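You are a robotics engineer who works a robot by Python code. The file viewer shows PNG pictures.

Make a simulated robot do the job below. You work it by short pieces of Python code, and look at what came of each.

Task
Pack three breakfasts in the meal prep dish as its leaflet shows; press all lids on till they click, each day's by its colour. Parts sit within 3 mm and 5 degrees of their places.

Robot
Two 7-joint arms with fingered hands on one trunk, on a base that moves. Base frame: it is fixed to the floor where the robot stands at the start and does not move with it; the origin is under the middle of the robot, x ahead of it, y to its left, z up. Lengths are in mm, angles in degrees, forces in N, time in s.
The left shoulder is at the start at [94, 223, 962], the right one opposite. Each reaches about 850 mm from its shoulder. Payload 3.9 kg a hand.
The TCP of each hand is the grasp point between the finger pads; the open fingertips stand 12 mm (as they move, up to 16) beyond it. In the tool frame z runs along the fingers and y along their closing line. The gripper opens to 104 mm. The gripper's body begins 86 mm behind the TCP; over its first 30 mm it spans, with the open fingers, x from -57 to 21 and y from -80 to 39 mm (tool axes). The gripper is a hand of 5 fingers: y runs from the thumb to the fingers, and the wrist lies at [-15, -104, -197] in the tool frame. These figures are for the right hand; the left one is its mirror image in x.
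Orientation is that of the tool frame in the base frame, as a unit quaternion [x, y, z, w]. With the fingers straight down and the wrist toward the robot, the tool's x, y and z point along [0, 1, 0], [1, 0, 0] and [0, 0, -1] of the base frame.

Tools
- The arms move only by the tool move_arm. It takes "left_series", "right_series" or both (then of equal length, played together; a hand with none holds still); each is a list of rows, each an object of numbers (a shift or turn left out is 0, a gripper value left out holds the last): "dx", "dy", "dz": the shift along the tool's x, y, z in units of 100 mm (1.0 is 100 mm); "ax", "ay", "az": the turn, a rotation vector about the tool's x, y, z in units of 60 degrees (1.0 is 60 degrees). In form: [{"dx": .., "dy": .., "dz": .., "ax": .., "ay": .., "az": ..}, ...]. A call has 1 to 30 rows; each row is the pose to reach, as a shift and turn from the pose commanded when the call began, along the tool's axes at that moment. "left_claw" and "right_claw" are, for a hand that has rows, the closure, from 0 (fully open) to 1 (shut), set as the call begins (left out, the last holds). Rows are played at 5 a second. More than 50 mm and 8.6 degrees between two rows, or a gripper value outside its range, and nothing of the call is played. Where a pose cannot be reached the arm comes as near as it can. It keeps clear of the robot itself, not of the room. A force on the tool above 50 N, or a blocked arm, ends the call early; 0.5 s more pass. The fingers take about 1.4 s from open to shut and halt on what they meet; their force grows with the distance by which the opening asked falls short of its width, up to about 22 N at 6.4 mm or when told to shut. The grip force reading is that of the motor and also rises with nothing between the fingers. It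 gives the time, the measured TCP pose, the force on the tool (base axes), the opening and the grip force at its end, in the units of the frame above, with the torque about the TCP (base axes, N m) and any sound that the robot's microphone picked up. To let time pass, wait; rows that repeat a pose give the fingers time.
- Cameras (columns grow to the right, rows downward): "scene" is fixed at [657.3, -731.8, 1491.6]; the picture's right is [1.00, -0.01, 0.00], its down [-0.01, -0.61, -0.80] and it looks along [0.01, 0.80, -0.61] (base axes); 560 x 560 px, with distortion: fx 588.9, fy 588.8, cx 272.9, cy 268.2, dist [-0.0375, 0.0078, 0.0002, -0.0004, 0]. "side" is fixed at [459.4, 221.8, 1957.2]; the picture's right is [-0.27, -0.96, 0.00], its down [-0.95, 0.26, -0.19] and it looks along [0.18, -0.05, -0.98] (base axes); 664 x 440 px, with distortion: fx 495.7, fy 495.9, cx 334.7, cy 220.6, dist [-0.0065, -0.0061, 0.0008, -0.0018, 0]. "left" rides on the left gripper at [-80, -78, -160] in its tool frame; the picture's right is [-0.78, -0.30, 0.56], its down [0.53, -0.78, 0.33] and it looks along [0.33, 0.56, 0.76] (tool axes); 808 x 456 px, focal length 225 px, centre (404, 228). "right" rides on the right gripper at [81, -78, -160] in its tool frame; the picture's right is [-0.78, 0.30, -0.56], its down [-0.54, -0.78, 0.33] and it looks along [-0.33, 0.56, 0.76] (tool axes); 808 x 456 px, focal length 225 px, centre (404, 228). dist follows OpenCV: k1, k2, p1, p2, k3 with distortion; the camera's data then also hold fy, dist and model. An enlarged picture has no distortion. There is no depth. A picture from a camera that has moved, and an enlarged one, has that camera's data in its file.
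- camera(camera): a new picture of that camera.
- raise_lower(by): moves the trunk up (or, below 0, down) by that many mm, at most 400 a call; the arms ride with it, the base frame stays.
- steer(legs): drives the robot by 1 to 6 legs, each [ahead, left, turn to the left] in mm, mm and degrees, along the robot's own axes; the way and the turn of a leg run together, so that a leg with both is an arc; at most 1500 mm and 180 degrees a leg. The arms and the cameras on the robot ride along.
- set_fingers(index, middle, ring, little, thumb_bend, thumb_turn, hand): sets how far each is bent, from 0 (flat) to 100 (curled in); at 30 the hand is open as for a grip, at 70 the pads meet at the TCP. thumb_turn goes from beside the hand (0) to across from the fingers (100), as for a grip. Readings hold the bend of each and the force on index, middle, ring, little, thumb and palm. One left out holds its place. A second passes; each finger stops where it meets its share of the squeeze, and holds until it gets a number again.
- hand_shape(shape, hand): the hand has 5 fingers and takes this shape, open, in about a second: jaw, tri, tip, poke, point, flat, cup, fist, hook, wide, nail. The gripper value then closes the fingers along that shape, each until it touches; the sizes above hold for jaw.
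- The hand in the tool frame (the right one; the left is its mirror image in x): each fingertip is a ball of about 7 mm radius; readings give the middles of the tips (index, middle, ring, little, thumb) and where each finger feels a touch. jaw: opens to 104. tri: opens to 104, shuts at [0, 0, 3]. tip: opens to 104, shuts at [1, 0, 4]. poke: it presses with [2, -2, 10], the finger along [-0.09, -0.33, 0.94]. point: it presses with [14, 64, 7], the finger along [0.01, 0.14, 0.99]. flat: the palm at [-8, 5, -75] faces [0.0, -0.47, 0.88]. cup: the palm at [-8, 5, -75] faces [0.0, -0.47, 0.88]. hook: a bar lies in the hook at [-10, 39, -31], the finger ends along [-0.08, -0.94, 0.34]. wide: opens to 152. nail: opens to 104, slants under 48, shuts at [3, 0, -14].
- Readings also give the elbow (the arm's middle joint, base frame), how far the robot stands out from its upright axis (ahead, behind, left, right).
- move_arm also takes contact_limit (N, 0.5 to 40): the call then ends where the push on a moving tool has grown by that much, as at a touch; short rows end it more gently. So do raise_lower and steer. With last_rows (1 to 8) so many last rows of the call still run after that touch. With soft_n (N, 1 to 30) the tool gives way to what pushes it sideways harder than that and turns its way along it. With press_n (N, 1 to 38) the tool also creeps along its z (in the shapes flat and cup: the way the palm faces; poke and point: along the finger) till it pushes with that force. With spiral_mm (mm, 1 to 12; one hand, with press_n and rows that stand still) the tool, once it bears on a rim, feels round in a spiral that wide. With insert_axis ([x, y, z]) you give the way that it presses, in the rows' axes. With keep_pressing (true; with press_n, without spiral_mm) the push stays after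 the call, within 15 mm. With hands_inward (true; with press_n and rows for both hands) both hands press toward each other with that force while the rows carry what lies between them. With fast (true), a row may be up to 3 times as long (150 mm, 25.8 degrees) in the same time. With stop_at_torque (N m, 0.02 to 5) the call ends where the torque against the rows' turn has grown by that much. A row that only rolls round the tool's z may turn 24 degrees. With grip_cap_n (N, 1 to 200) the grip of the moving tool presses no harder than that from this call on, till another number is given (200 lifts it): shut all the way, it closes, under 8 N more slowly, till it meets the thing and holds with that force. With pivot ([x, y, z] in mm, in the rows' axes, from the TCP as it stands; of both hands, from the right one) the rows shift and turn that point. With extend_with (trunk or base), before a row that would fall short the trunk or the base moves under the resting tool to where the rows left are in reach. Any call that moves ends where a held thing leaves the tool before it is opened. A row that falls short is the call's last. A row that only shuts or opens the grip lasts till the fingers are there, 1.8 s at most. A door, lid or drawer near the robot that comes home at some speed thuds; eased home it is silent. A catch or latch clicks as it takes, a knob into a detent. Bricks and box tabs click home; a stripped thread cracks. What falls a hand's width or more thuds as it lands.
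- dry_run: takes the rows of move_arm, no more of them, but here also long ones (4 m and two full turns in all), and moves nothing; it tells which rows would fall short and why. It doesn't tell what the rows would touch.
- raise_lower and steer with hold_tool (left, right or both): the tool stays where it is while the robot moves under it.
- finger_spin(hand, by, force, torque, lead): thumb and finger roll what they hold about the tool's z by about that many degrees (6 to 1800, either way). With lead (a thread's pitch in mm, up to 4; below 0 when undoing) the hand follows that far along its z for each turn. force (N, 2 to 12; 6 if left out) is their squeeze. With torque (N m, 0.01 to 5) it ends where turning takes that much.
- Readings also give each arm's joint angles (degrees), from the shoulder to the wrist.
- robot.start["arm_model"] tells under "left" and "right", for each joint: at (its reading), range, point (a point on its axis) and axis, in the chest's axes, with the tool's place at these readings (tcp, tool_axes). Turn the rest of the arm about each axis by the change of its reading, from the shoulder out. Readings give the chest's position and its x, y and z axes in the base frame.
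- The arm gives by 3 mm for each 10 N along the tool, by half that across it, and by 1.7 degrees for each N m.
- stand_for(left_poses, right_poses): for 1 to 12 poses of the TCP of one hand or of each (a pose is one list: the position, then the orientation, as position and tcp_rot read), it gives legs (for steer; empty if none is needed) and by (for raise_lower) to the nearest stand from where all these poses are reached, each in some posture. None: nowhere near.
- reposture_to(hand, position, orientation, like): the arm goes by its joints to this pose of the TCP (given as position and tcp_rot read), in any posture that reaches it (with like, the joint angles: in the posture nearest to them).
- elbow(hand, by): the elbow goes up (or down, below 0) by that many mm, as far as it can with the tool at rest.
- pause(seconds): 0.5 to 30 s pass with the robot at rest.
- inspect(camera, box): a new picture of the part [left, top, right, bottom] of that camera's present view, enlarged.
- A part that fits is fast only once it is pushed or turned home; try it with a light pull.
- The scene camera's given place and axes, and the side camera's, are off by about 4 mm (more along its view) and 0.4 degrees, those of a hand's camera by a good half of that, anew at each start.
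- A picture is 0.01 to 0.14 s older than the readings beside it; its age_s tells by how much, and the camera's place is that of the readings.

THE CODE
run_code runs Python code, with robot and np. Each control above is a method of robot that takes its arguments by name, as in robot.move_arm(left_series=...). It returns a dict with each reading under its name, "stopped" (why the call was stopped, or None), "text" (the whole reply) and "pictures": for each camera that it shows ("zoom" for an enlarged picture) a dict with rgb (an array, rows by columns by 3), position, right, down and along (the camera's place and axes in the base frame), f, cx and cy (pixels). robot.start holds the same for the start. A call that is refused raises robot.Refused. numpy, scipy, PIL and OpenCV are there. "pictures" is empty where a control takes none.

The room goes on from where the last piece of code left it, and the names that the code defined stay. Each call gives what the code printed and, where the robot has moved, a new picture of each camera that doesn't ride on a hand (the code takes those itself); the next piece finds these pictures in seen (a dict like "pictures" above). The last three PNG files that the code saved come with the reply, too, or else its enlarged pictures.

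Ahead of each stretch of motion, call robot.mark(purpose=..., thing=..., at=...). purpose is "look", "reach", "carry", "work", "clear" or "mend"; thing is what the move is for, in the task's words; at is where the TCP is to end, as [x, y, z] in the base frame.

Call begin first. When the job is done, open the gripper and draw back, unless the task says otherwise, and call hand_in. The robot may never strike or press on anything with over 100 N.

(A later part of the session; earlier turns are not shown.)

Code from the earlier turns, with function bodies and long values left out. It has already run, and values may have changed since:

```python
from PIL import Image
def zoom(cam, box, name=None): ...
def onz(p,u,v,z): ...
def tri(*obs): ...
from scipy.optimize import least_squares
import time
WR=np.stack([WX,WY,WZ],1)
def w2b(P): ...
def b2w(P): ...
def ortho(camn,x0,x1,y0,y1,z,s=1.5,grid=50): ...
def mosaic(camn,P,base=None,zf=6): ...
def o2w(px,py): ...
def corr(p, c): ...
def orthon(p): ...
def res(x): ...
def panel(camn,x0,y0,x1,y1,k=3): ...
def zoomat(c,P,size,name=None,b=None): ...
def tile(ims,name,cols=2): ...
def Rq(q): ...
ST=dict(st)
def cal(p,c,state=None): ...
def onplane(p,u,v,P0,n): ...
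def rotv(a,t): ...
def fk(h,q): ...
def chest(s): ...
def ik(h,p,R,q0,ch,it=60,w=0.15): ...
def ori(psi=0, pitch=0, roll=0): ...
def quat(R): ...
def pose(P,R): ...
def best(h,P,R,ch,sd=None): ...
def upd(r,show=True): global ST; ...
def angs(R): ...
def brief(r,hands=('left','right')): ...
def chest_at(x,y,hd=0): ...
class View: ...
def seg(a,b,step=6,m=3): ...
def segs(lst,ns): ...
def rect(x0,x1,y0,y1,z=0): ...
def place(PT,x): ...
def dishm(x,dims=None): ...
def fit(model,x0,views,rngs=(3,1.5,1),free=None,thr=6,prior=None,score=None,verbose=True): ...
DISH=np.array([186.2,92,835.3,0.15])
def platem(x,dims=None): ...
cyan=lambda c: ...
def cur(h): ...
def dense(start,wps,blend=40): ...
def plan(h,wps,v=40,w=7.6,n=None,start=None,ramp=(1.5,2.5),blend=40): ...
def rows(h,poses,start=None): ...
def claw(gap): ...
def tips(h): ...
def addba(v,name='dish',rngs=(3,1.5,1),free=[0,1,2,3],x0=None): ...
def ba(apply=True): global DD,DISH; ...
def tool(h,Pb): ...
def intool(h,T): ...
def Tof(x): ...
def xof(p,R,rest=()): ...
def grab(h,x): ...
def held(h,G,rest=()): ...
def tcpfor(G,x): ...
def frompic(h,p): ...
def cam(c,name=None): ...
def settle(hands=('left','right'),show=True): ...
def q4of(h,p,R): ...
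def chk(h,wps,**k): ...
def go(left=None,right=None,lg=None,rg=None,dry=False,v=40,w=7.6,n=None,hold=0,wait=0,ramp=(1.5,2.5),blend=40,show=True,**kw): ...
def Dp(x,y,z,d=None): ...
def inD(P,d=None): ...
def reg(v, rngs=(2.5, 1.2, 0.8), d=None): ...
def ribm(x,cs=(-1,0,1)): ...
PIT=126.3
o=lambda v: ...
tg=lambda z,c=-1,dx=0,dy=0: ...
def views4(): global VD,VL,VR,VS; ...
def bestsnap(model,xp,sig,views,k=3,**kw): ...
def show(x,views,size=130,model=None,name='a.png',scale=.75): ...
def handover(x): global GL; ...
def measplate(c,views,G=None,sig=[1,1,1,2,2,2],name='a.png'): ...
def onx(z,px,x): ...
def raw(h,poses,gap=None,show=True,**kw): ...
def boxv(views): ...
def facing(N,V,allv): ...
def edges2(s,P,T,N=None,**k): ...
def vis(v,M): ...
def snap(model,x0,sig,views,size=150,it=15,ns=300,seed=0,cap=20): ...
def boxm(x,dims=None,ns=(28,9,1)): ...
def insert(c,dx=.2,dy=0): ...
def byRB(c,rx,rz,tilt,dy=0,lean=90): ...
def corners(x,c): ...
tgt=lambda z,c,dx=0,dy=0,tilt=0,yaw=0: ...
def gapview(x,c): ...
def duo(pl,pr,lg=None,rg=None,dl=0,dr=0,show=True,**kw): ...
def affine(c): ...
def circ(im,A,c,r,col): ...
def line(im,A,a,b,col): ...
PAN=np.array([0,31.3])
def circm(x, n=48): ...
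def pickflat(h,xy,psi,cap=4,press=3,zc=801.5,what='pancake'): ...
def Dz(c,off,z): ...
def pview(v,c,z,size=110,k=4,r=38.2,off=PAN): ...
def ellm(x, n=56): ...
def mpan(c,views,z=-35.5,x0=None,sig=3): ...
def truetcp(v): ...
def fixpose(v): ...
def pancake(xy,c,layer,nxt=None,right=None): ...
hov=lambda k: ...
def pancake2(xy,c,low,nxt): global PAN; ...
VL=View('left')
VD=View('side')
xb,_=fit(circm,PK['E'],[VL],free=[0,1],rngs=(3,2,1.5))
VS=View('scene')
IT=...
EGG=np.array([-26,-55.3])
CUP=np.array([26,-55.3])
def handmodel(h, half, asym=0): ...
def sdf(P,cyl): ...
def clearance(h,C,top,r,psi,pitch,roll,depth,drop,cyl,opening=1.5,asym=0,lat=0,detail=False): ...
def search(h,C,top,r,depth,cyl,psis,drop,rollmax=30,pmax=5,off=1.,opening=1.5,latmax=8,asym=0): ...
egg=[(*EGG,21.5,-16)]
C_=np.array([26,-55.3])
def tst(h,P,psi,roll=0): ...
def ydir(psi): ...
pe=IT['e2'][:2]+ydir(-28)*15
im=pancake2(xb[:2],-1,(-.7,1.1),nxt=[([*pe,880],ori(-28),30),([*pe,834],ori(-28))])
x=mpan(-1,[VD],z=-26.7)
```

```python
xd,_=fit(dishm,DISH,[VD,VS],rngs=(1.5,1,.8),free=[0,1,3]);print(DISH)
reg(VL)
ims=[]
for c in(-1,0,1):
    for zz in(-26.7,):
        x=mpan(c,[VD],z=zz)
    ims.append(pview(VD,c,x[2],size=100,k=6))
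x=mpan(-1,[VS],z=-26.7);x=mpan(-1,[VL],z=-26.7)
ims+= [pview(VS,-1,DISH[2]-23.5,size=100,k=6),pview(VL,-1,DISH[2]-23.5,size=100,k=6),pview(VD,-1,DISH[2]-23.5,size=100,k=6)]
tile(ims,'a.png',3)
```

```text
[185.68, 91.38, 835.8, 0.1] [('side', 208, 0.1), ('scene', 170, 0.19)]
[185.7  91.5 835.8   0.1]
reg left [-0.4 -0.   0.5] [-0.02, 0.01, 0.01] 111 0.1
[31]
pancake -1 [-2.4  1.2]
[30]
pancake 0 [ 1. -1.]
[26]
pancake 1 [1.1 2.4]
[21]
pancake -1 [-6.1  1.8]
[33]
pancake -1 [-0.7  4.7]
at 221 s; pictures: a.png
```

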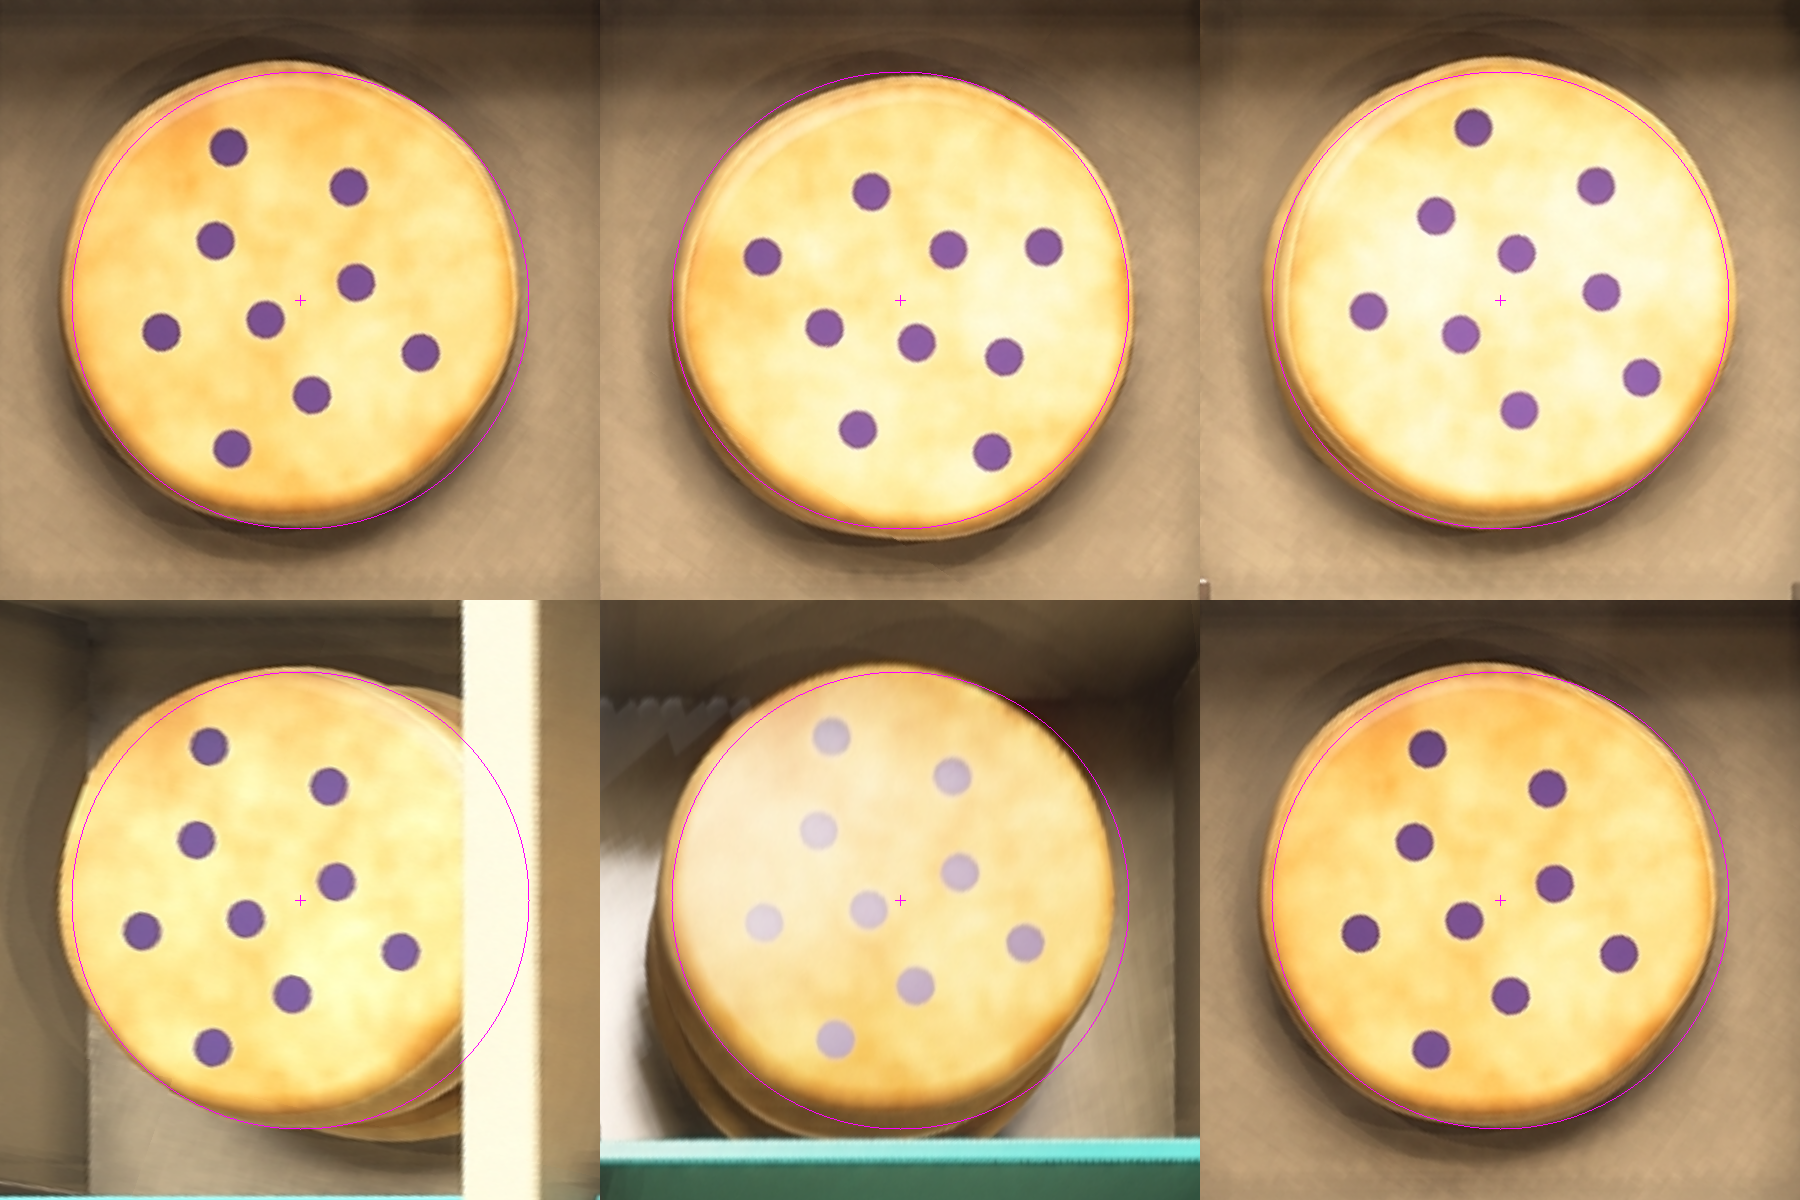

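```python
from scipy import ndimage as ndi
def berries(v,c,z,k=6,size=90):
    C=Dz(c,PAN,0);im=v.ortho(C[0]-size/2,C[0]+size/2,C[1]-size/2,C[1]+size/2,z,k=k).astype(float)
    m=(im[...,2]-im[...,1])>5;L,n=ndi.label(ndi.binary_opening(m,iterations=2));out=[]
    for i in range(1,n+1):
        ys,xs=np.nonzero(L==i)
        if 20<len(ys)/k/k<45: out.append([C[0]-size/2+xs.mean()/k,C[1]+size/2-ys.mean()/k])
    return np.array(out)
for z in(812,814,816):
    a,b=berries(VD,-1,z),berries(VS,-1,z);print(z,len(a),len(b),a.mean(0)-b.mean(0))
def spiral(B):
    c0=B.mean(0);best=None
    for off in np.arange(0,360,10):
      for sg in(1,-1):
        def f(x):
            k=np.arange(8);P=x[:2]+(x[2]*np.sqrt(np.maximum(k+x[4],0)))[:,None]*np.c_[np.cos(x[3]+sg*k*2.39996),np.sin(x[3]+sg*k*2.39996)]
            d=B[:,None]-P[None];return d[np.arange(len(B)),np.linalg.norm(d,axis=2).argmin(1)].ravel()
        s=least_squares(f,[*c0,10,np.radians(off),.5])
        if best is None or s.cost<best.cost: best=s
    return best
for c in(-1,0,1):
    B=berries(VD,c,814.3);s=spiral(B);print(c,len(B),np.round(inD([*s.x[:2],0])[:2]-PAN-[c*PIT,0],2).tolist(),np.round(s.x[2:],2).tolist(),'rms',np.sqrt(2*s.cost/len(B)),'mean',inD([*B.mean(0),0])[:2]-PAN-[c*PIT,0])
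```

```text
812 9 9 [ 3.5 -0.4]
814 9 9 [0.7 0. ]
816 9 9 [-2.1  0.4]
-1 9 [-2.61, 0.77] [10.76, 0.13, 0.18] rms 4.1617335788097005 mean [-3.3 -0.4]
0 9 [0.89, -1.83] [10.79, 0.98, 0.17] rms 4.17585546179014 mean [ 1.3 -3.1]
1 9 [0.6, 1.87] [10.76, 3.85, 0.18] rms 4.1871610078365515 mean [0.6 3.2]
at 221 s; pictures: none, as the robot has not moved
```

```python
def spiral(B):
    c0=B.mean(0);best=None
    for off in np.arange(0,360,15):
      for sg in(1,-1):
        def f(x):
            k=np.arange(9);P=x[:2]+(x[2]*np.sqrt(np.maximum(k+x[4],0)))[:,None]*np.c_[np.cos(x[3]+sg*k*2.4),np.sin(x[3]+sg*k*2.4)]
            d=B[:,None]-P[None];return d[np.arange(len(B)),np.linalg.norm(d,axis=2).argmin(1)].ravel()
        s=least_squares(f,[*c0,10,np.radians(off),.5])
        if best is None or s.cost<best.cost: best=s
    return best
def mberry(v,cs=(-1,0,1)):
  for c in cs:
    B=berries(v,c,814.5);s=spiral(B);print(v.c,c,len(B),np.round(inD([*s.x[:2],0])[:2]-PAN-[c*PIT,0],2).tolist(),np.round(s.x[2:],2).tolist(),'rms %.2f'%np.sqrt(2*s.cost/len(B)))
mberry(VD);mberry(VS,(-1,0))
```

```text
side -1 9 [-2.27, 1.1] [9.53, 4.02, 0.4] rms 0.02
side 0 9 [0.83, -1.36] [9.54, 4.87, 0.4] rms 0.05
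side 1 9 [0.44, 1.38] [9.52, 1.45, 0.41] rms 0.06
scene -1 9 [-2.28, 0.97] [9.53, 4.01, 0.4] rms 0.03
scene 0 9 [0.81, -1.43] [9.53, 4.87, 0.4] rms 0.05
at 221 s; pictures: none, as the robot has not moved
```

```python
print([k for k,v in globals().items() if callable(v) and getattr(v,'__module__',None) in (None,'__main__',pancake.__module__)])
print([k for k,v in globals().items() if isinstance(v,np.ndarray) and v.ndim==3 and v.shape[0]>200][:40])
z1=zoom('scene',[325,75,535,285]);z2=zoom('side',[150,20,400,220])
tile([z1,z2],'a.png')
z3=zoom('scene',[410,120,503,213]);z4=zoom('scene',[440,150,533,243])
tile([z3,z4],'b.png')
```

```text
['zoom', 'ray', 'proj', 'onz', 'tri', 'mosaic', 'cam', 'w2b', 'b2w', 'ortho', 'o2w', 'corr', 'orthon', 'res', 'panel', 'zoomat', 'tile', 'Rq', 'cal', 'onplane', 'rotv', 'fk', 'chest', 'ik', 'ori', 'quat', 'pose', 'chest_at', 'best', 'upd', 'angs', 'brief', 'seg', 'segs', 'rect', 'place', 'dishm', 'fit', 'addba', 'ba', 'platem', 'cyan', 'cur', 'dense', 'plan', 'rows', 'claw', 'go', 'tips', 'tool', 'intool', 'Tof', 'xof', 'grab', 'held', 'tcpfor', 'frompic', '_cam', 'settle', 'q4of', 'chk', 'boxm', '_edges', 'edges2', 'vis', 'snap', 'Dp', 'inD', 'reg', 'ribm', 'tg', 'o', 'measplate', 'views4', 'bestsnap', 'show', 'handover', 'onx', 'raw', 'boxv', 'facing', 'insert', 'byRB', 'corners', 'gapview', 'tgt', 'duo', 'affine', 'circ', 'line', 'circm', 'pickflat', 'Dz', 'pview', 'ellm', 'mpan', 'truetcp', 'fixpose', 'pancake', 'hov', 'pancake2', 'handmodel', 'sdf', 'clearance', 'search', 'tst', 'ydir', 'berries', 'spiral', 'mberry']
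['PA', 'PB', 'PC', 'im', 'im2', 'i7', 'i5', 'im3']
at 221 s; pictures: a.png, b.png
```

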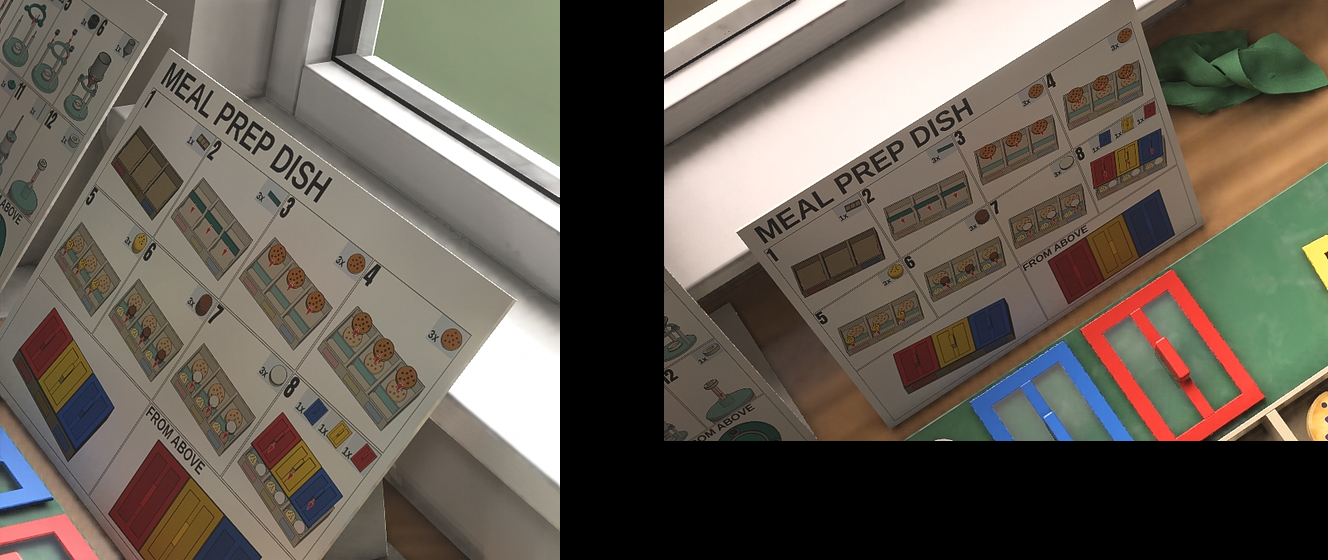

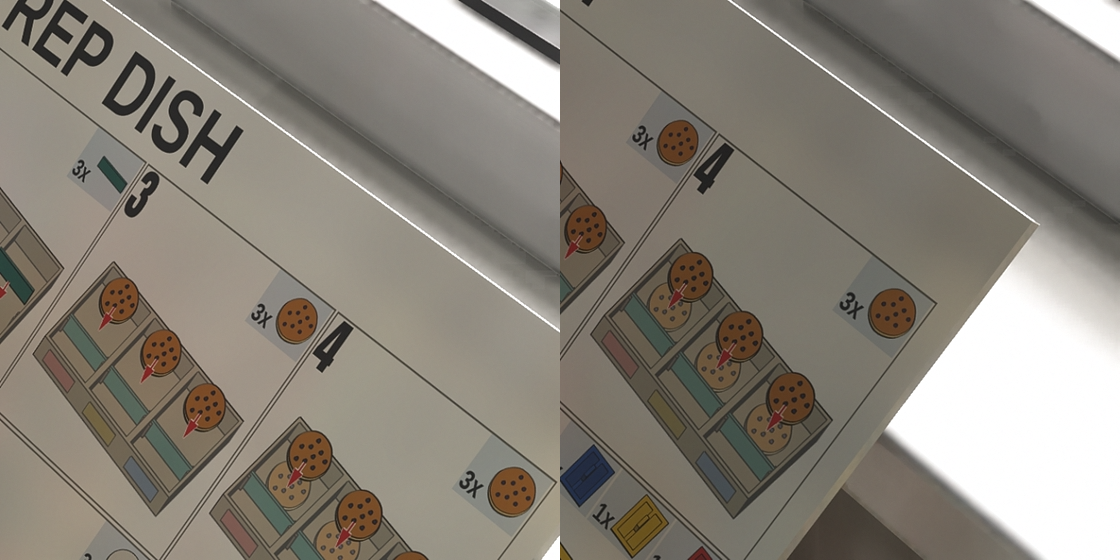

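```python
xe2,_=fit(circm,np.r_[IT['e2'][:2],814.8,20.3],[VL],rngs=(2,1.2),free=[0,1,3])
psi=-122;u=ydir(psi);Cp=Dz(-1,PAN+[-2.27,1.05],0)[:2]
T0=Cp-u*(38.4+7.5+2.0)+u*51.1;print(T0,inD([*T0,0]))
p,R=cur('left')
robot.mark(purpose='mend',thing='top pancake in MON, 2.5 mm off its place',at=list(w2b([*T0,815.5])))
w=[(p+[0,0,36],ori(-40),20),([*T0,872],ori(-116),20),([*T0,850],ori(psi))]
chk('left',w)
go(left=w,w=8.4)
time.sleep(.4);VL=View('left');fixpose(VL);print(cur('left')[0],tips('left'))
Image.fromarray(VL.look(Dz(-1,PAN,-20),170)['rgb']).save('a.png')
```

```text
[-64.9, 35.88, 814.8, 20.04] [('left', 47, 0.11)]
[ 59.7 121.9] [-125.9   30.6 -835.8]
left [(130, 13), (130, 14), (127, 17), (124, 20), (121, 23), (117, 27), (113, 31), (109, 35), (104, 40), (100, 44), (95, 46), (90, 41), (85, 37), (82, 35), (81, 34)] [ 74  34 -78  81 111 -81 -81] elbow [-220.2  -37.9 1062.4]
t 223.7 stopped: None {}
  left [ 62.9 123.1 849.9] [-121.9    0.1    0. ] F [0.1 0.1 0.1] gap 83.7 grip 0.0 ff [0.0, 0.1, 0.0, 0.0, 0.0, 0.0] q [ 76  35 -81  81 112 -79 -81]
reg left [-0.  -0.6 -0.4] [0.05, 0.01, -0.04] 150 0.09
[ 60.5 125.  849.9] [[102.6  99.  845.7]
 [ 62.5 134.  897.7]
 [ 67.2 149.4 905.2]
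 [ 73.3 159.7 911.5]
 [ 17.2 152.3 846.8]]
at 224 s; pictures: scene, side, a.png
```

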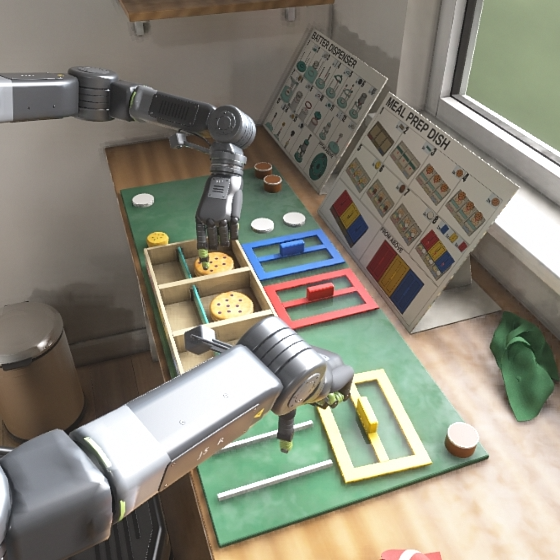

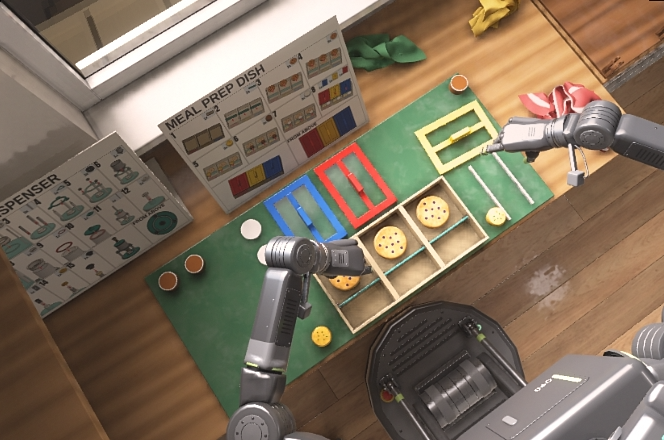

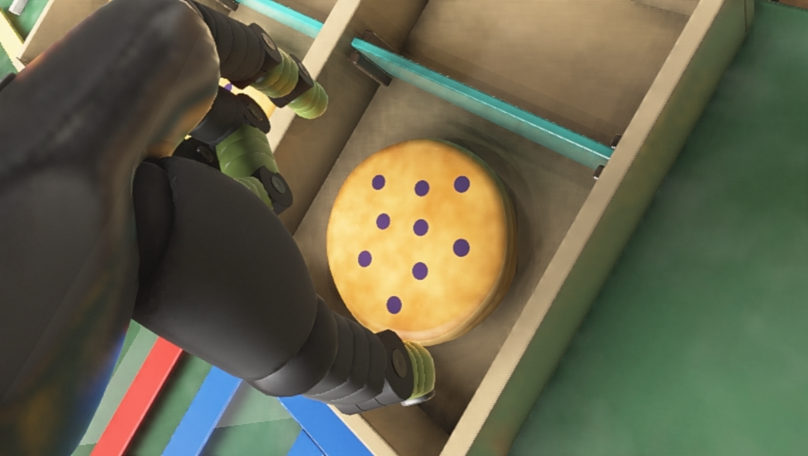

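```python
R=ori(psi)
ps=plan('left',[([*T0,815.5],R)],v=12)+[(np.r_[T0+u*s,815.5],R) for s in(1.5,3.2,4.7,4.7)]
raw('left',ps)
time.sleep(.3);VL=View('left');fixpose(VL);print(cur('left')[0],T0+u*4.7)
try: mberry(VL,(-1,))
except Exception as e: print(e)
tile([VL.look(Dz(-1,PAN,-20),150)['rgb'],pview(VL,-1,814.5)],'a.png')
```

```text
t 225.8 stopped: None {}
  left [ 65.7 118.4 816.3] [-122.2   -0.     0. ] F [ 0.   0.7 -0.4] gap 83.7 grip 0.0 ff [0.0, 0.1, 0.0, 0.1, 0.1, 0.0] q [ 72  34 -81  81 110 -77 -83]
reg left [-1.2  0.2  0.2] [0.01, -0.03, -0.06] 162 0.1
[ 64.7 118.5 815.6] [ 63.7 119.4]
left -1 9 [1.29, -1.69] [9.48, 4.02, 0.4] rms 0.12
at 226 s; pictures: scene, side, a.png
```

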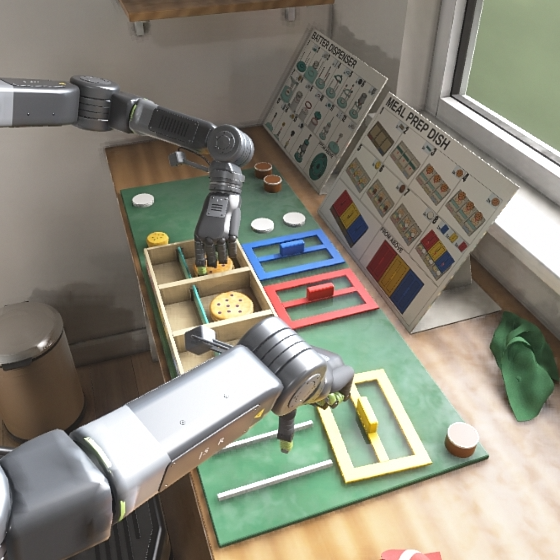

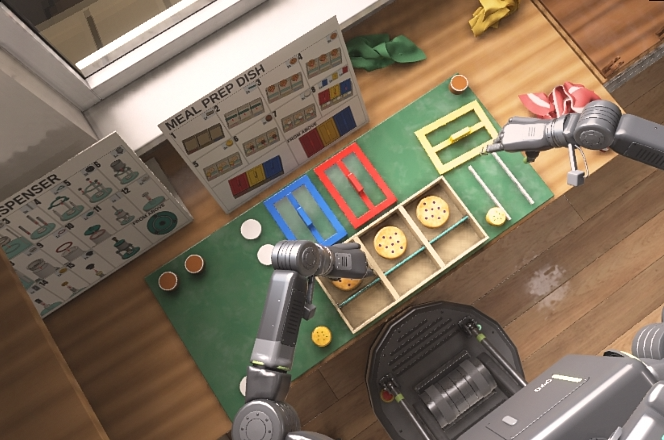

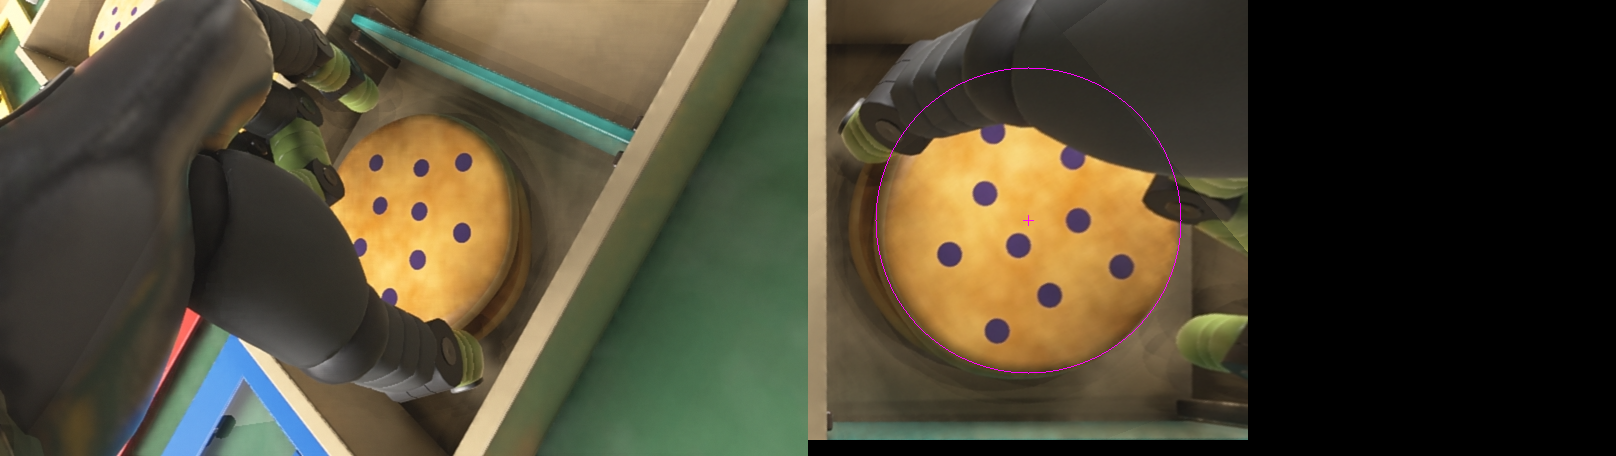

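```python
p,R=cur('left')
raw('left',[(p-np.r_[u,0]*s,R) for s in(2.5,5,5)])
time.sleep(.5);VL=View('left');VS=View('scene');fixpose(VL);print(cur('left')[0]);T=tips('left');print(T)
def berries(v,c,z,k=6,size=90,amin=27):
    C=Dz(c,PAN,0);im=v.ortho(C[0]-size/2,C[0]+size/2,C[1]-size/2,C[1]+size/2,z,k=k).astype(float)
    m=((im[...,2]-im[...,1])>12)&(im[...,0]>im[...,1]+5);L,n=ndi.label(ndi.binary_opening(m,iterations=2));out=[]
    for i in range(1,n+1):
        ys,xs=np.nonzero(L==i)
        if 18<len(ys)/k/k<45 and np.ptp(np.linalg.eigvalsh(np.cov(xs,ys)))/k/k<.5: out.append([C[0]-size/2+xs.mean()/k,C[1]+size/2-ys.mean()/k])
    return np.array(out)
for v in(VL,VS):
    try: mberry(v,(-1,))
    except Exception as e: print(e)
tile([VL.look(Dz(-1,PAN,-20),150)['rgb'],pview(VL,-1,814.5),pview(VS,-1,814.5)],'a.png')
```

```text
t 226.7 stopped: None {}
  left [ 61.3 120.4 815.1] [-122.1   -0.     0. ] F [0.  0.4 0.6] gap 83.7 grip 0.0 ff [0.0, 0.1, 0.0, 0.1, 0.0, 0.0] q [ 73  34 -82  80 111 -77 -84]
reg left [0.1 0.1 0.2] [0.02, 0.02, 0.03] 163 0.1
[ 60.3 121.6 815.4]
[[102.1  95.2 811.1]
 [ 62.5 130.6 863.2]
 [ 67.3 145.9 870.7]
 [ 73.6 156.2 877. ]
 [ 17.2 149.3 812.5]]
left -1 9 [1.29, -1.59] [9.53, 4.02, 0.4] rms 0.04
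scene -1 3 [11.73, 0.21] [5.86, 5.84, 0.02] rms 0.03
at 227 s; pictures: scene, side, a.png
```

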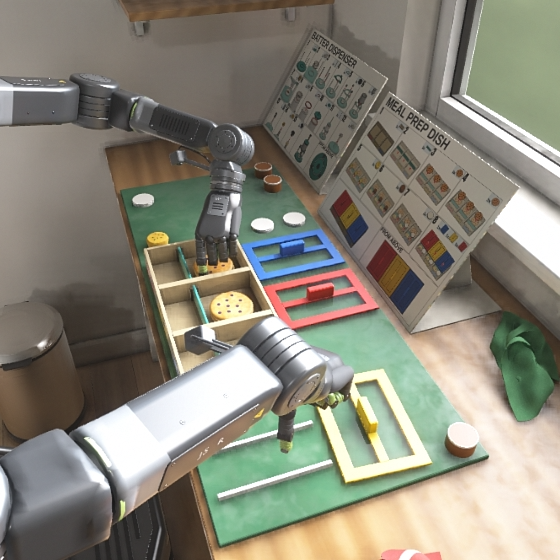

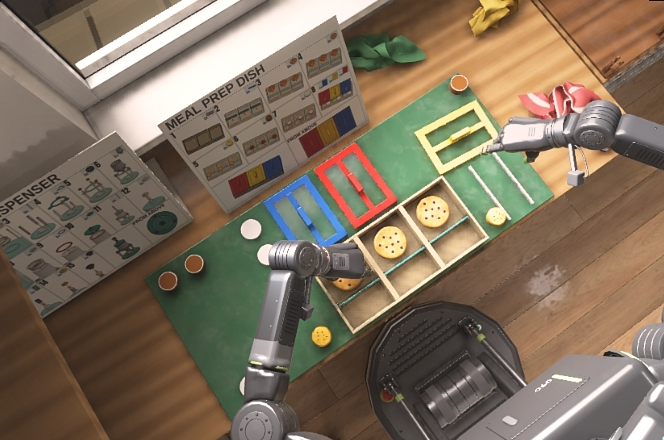

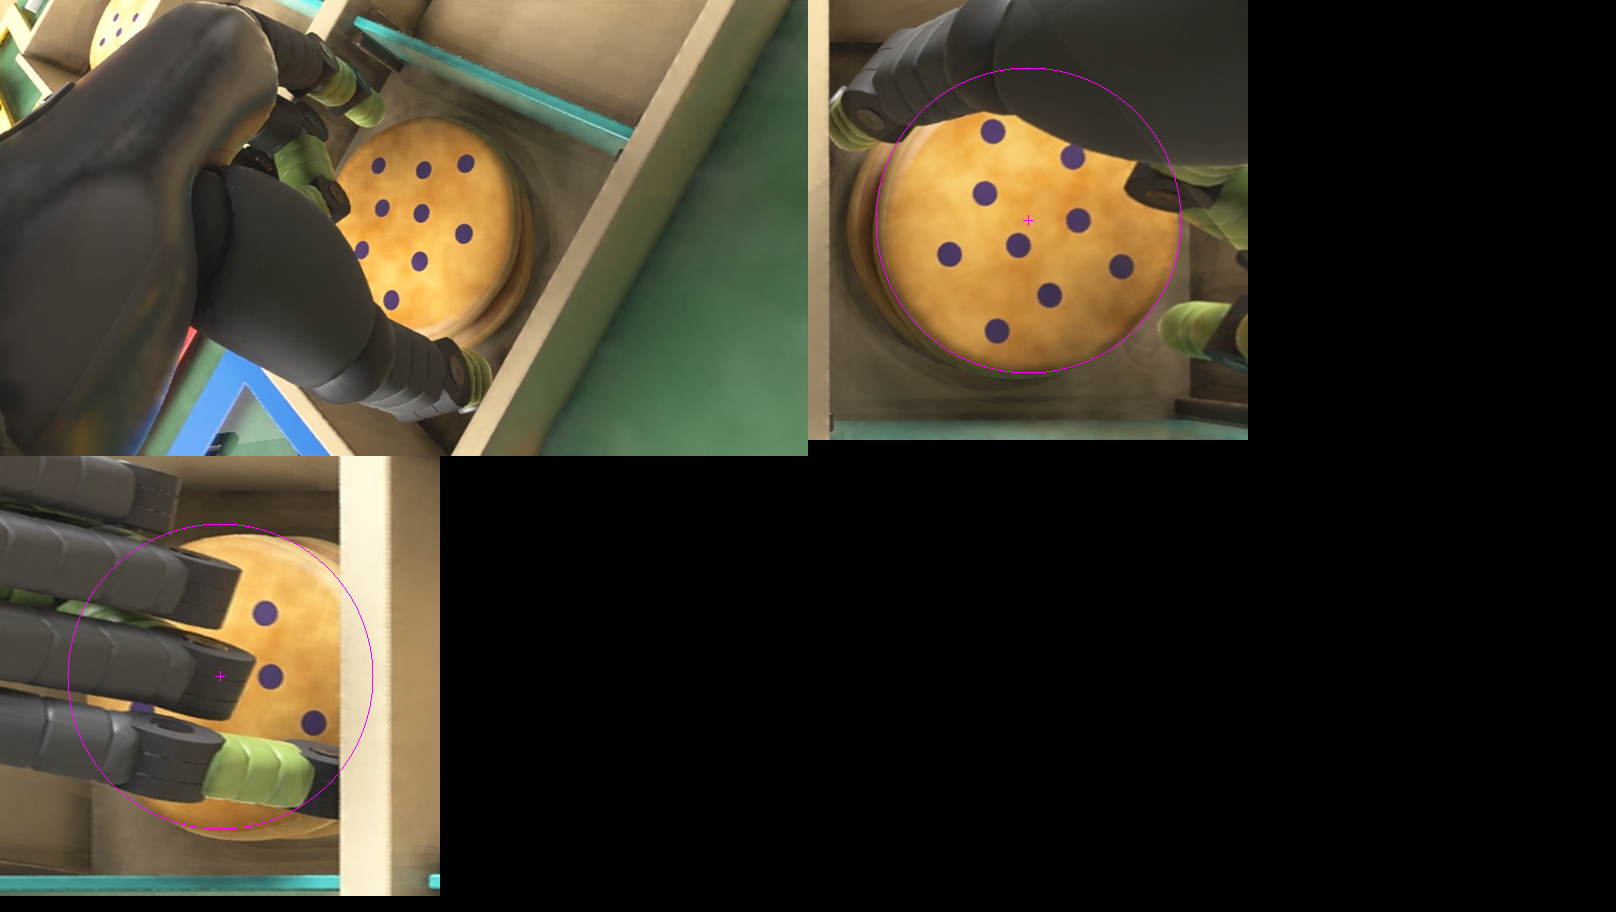

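```python
print(ST['left_bend'])
r=robot.set_fingers(index=41,hand='left');upd(r,False);print(r['text'][:1500])
VL=View('left');fixpose(VL);print(tips('left'));mberry(VL,(-1,))
tile([VL.look(Dz(-1,PAN,-20),150)['rgb'],pview(VL,-1,814.5)],'a.png')
```

```text
[37.0, 93.0, 95.0, 96.0, 38.0, 98.0]
time_s: 227.8
left_position: [547.7, 174.2, 815.1]
left_tcp_rot: [0.993, -0.119, 0.0, 0.0]
left_ft_force: [0.9, 0.7, 0.0]
left_mean force: [-0.01, 0.0, 0.18]
left_moment: [-0.02, 0.02, 0.03]
left_finger_gap: 80.7
left_gripper_force: 0.1
left_shape: fingers
left_bend: [41.0, 93.0, 95.0, 96.0, 38.0, 98.0]
left_finger forces: [0.1, 0.1, 0.0, 0.0, 0.0, 0.0]
left_fingertips: [[-5.2, 44.8, 3.8], [8.8, -3.0, -47.8], [24.3, -7.1, -55.3], [36.3, -7.3, -61.6], [0.4, -51.2, 3.0]]
left_joint angles: [72.8, 33.9, -82.4, 79.7, 111.1, -76.7, -83.8]
left_elbow: [310.4, 389.2, 1054.4]
right_position: [696.7, -240.5, 883.9]
right_tcp_rot: [0.23, 0.973, 0.001, 0.001]
right_ft_force: [-0.5, 0.3, 0.5]
right_mean force: [0.16, -0.04, 0.14]
right_moment: [0.0, 0.01, 0.02]
right_finger_gap: 84.2
right_gripper_force: 0.1
right_shape: tip
right_bend: [37.0, 93.0, 95.0, 96.0, 37.0, 98.0]
right_finger forces: [0.0, 0.0, 0.0, 0.1, 0.1, 0.0]
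right_fingertips: [[0.0, 49.0, 3.5], [-9.2, -3.4, -47.1], [-25.0, -6.8, -54.5], [-37.6, -8.9, -60.4], [-0.1, -50.3, 2.7]]
right_joint angles: [88.7, 77.3, -97.2, 105.0, 100.0, -43.7, -23.5]
right_elbow: [449.2, -546.3, 1141.2]
trunk travel left (down, up): [-268.0, 124.0]
robot x, y, heading: [159.5, -71.1, 18.9]
stands out: [577.0, 385.0, 460.0, 605.0]
chest position: [148.6, -79.1, 1152.2]
chest axes: [[0.944, 0.3251, -0.0573], [-0.3255, 0.9455, 0.0011], [0.0546, 0.0176, 0.9984]]
reg left [0.1 0.1 0.2] [0.01, 0.02, 0.04] 163 0.1
[[ 95.3  93.3 811.6]
 [ 62.5 130.7 863.2]
 [ 67.3 145.9 870.7]
 [ 73.5 156.2 877. ]
 [ 17.2 149.3 812.5]]
left -1 9 [0.85, -1.34] [9.53, 4.02, 0.4] rms 0.04
at 228 s; pictures: scene, side, a.png
```

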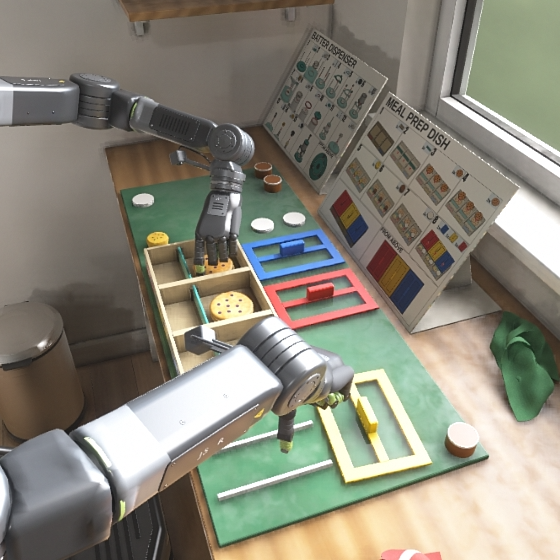

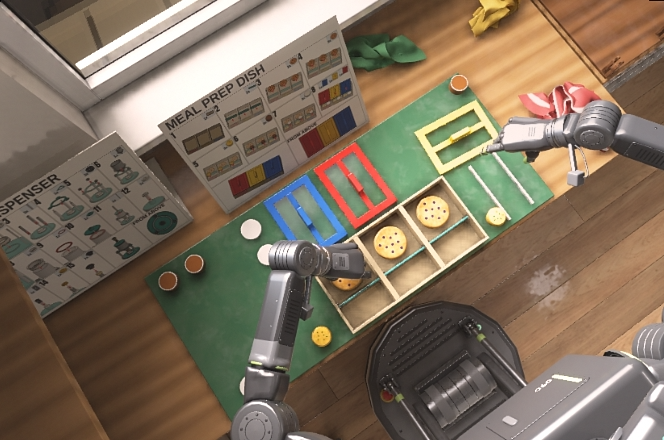

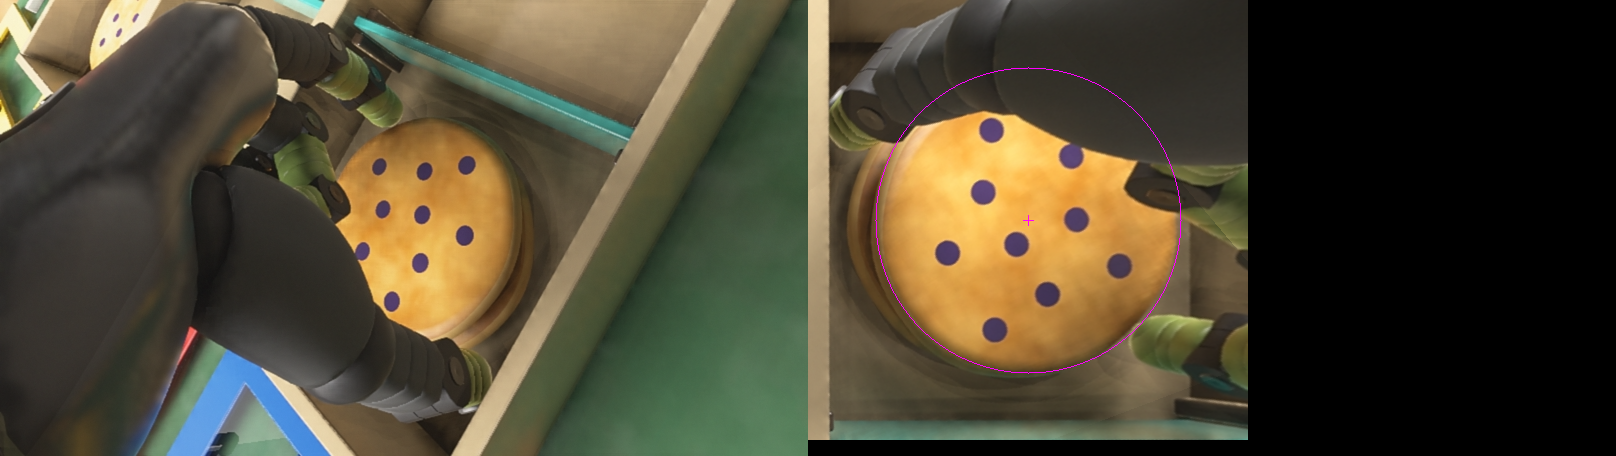

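```python
r=robot.set_fingers(index=42.4,hand='left');upd(r,False);print(r['left_bend'],r['left_fingertips'])
VL=View('left');fixpose(VL);print(tips('left'));mberry(VL,(-1,))
```

```text
[42.0, 93.0, 95.0, 96.0, 38.0, 98.0] [[-6.3, 44.0, 4.7], [8.8, -3.0, -47.8], [24.3, -7.1, -55.3], [36.3, -7.3, -61.6], [0.4, -51.2, 3.0]]
reg left [0.2 0.2 0.3] [0.03, 0.01, 0.03] 163 0.1
[[ 94.1  92.8 810.7]
 [ 62.5 130.7 863.2]
 [ 67.3 146.  870.7]
 [ 73.6 156.2 877. ]
 [ 17.2 149.4 812.5]]
left -1 9 [0.39, -0.91] [9.53, 4.02, 0.4] rms 0.03
at 229 s; pictures: scene, side, 1608_zoom.png, 1609_zoom.png, 1610_zoom.png
```

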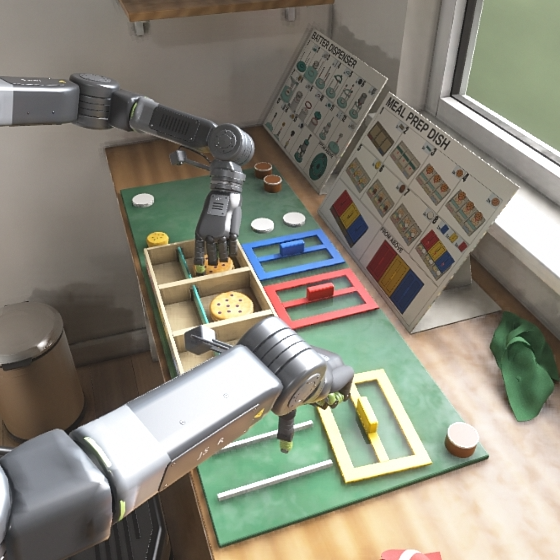

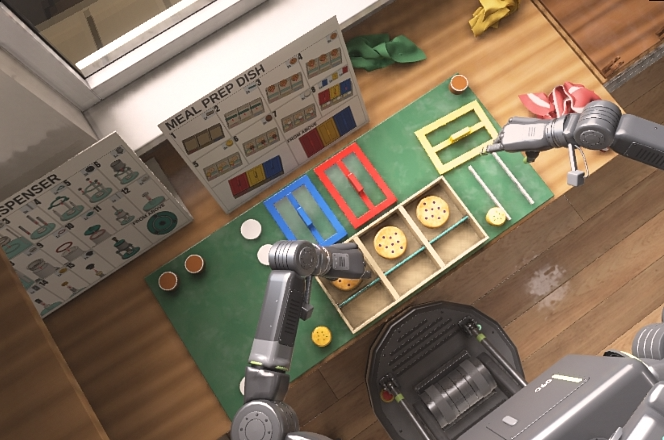

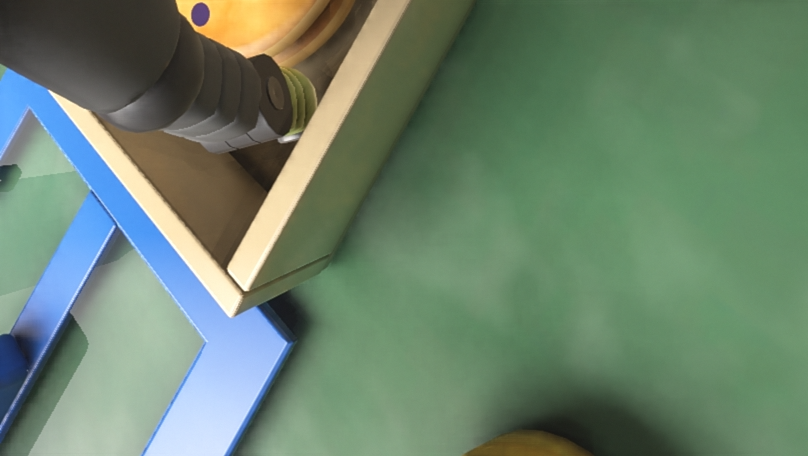

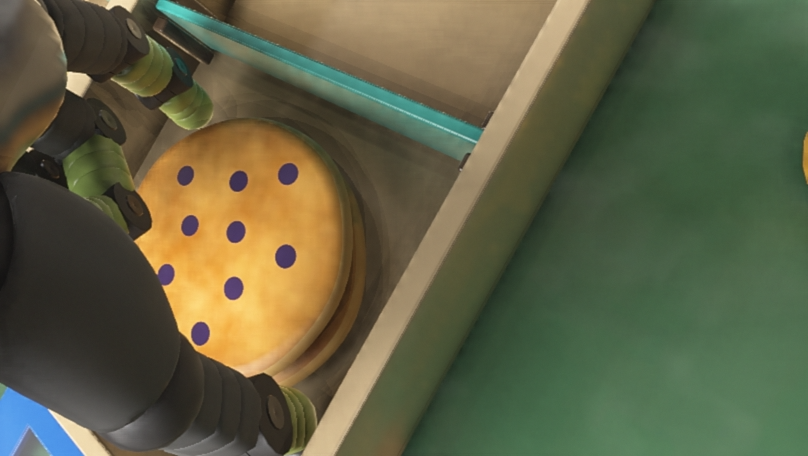

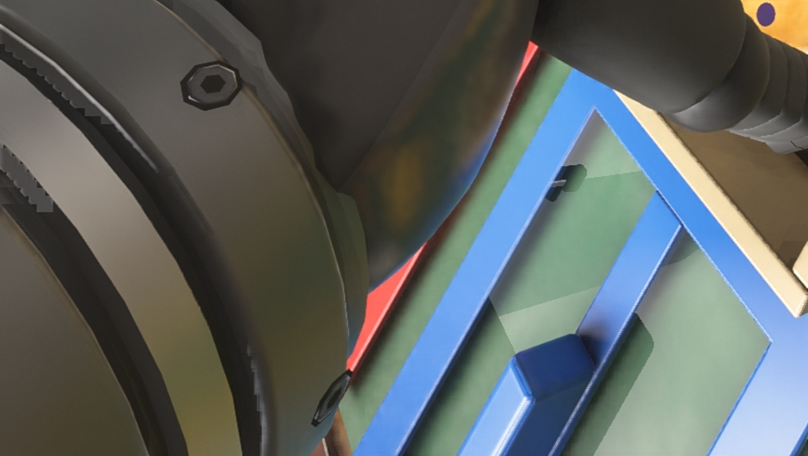

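```python
p,R=cur('left');d=np.array([-.77,.63,0])
def tcpat(C,Ct,R):  # TCP so that the tool point Ct lies at C
    return np.array(C,float)-(WR.T@R)@np.array(Ct,float)
CE=np.array([-2.8,-19.,3.7])
Re=ori(-50);Te=tcpat([*IT['e1'][:2],809.8],CE,Re);print(Te)
robot.mark(purpose='reach',thing='egg bite',at=list(w2b(Te)))
q=p-d*1.5
ps=[(p+d*1.1,R)]*2+[(q,R)]+plan('left',[(q+[0,0,48],R,14),([Te[0]+20,Te[1]-5,866],ori(-62),20),(Te+[0,0,18],Re)],start=(q,R),w=8.2,ramp=(2.5,2.5))
raw('left',ps,grip_cap_n=4)
time.sleep(.5);VL=View('left');VD=View('side');fixpose(VL);print(cur('left')[0],ST['left_fingertips']);mberry(VD)
xe,_=fit(circm,np.r_[IT['e1'][:2],814.8,20.1],[VL],rngs=(2,1.2),free=[0,1,3])
tile([VL.look(IT['e1'][:3],120,circm(xe)[0])['shown'],pview(VD,-1,812)],'a.png')
```

```text
[-52.5 201.6 813.5]
t 232.4 stopped: None {}
  left [-54.  202.1 830.2] [-50.1   0.3  -0.3] F [-0.  -0.1 -1.1] gap 80.0 grip 0.1 ff [0.0, 0.0, 0.0, 0.0, 0.0, 0.1] q [ 74  54 -84  91  90 -45 -20]
reg left [-0.7  0.9  0.7] [-0.0, -0.06, 0.05] 82 0.1
[-55.4 201.  831.1] [[-6.3, 44.0, 4.7], [8.8, -3.0, -47.8], [24.3, -7.1, -55.3], [36.3, -7.3, -61.6], [0.4, -51.2, 3.0]]
side -1 9 [-0.09, -0.43] [9.53, 4.02, 0.4] rms 0.02
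side 0 9 [0.82, -1.36] [9.54, 4.87, 0.41] rms 0.05
side 1 9 [0.44, 1.39] [9.52, 1.46, 0.41] rms 0.05
[-65.35, 186.37, 814.8, 20.09] [('left', 48, 0.12)]
at 232 s; pictures: scene, side, a.png
```

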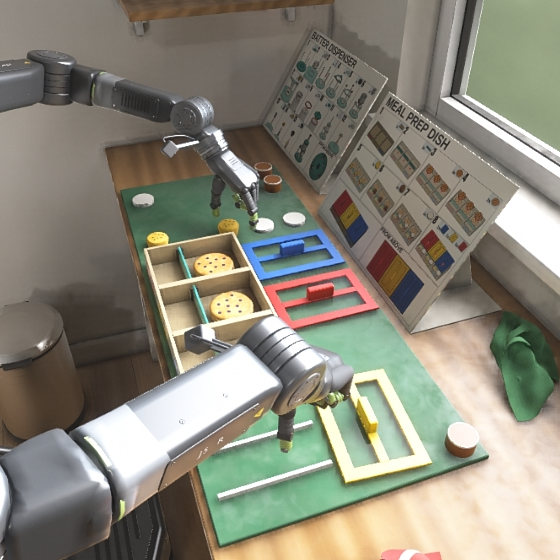

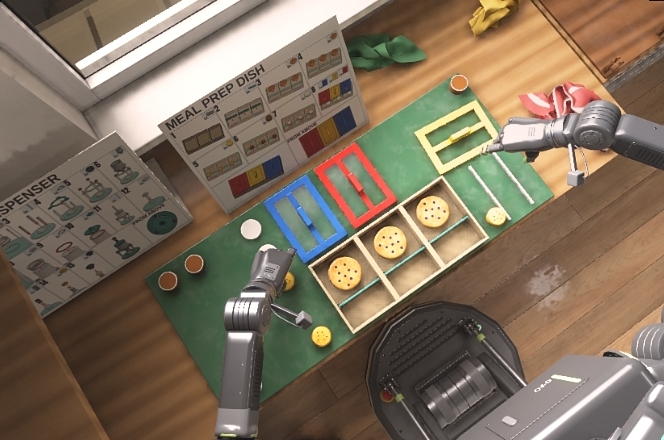

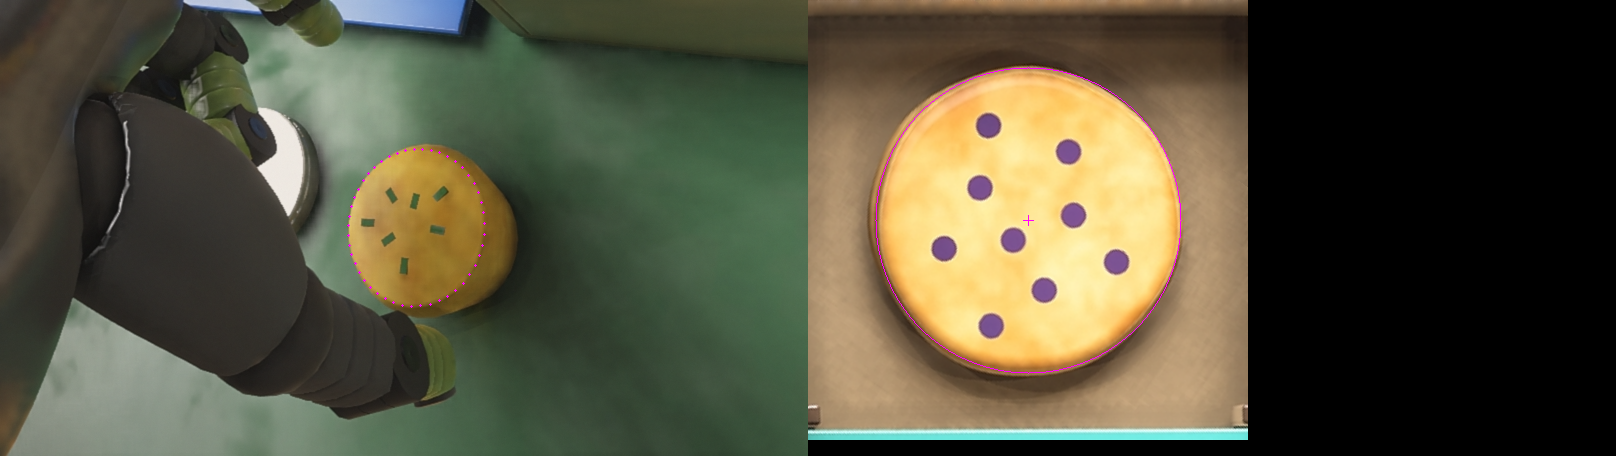

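```python
Te=tcpat([-65.35,186.6,809.5],CE,Re)
raw('left',plan('left',[(Te,Re)],v=10))
time.sleep(.3);VL=View('left');fixpose(VL);print(cur('left')[0]-Te)
assert np.linalg.norm(cur('left')[0]-Te)<2.5
def fing(h,**k):
    r=robot.set_fingers(hand=h,**k);upd(r,False)
    print('t',r['time_s'],h,'bend',r[h+'_bend'],'ff',r[h+'_finger forces'],'gap',r[h+'_finger_gap'],'tips',r[h+'_fingertips'][0],r[h+'_fingertips'][4],'touch',r.get(h+'_touch'),r.get('stopped'));return r
fing('left',index=73,thumb_bend=40)
VL=View('left');fixpose(VL)
xe=bestsnap(circm,np.r_[xe[:2],814.8,20.1,0,0],[1.5,1.5,0,0,0,0],[VL],k=1,size=80,ns=150,it=10);print(xe)
tile([VL.look(IT['e1'][:3],100,circm(xe)[0])['rgb'],View('scene').look(IT['e1'][:3],150)],'a.png')
```

```text
t 233.6 stopped: None {}
  left [-49.7 201.3 814.6] [-49.6   0.1   0.1] F [ 0.2 -0.5  0. ] gap 80.0 grip 0.2 ff [0.0, 0.0, 0.1, 0.0, 0.1, 0.1] q [ 73  53 -86  90  89 -42 -18]
reg left [-0.  -0.3 -0.2] [0.02, 0.02, -0.04] 71 0.1
[ 1.2 -0.4  0.4]
t 234.9 left bend [45.0, 93.0, 95.0, 96.0, 40.0, 99.0] ff [0.1, 0.0, 0.1, 0.1, 0.1, 0.1] gap 71.9 tips [-8.9, 39.2, 4.5] [0.1, -47.2, 3.4] touch None None
reg left [-0.  -0.3 -0.2] [0.02, 0.02, -0.04] 71 0.09
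[26]
[-62.5 188.4 814.8  20.1   0.    0. ]
at 235 s; pictures: scene, side, a.png
```

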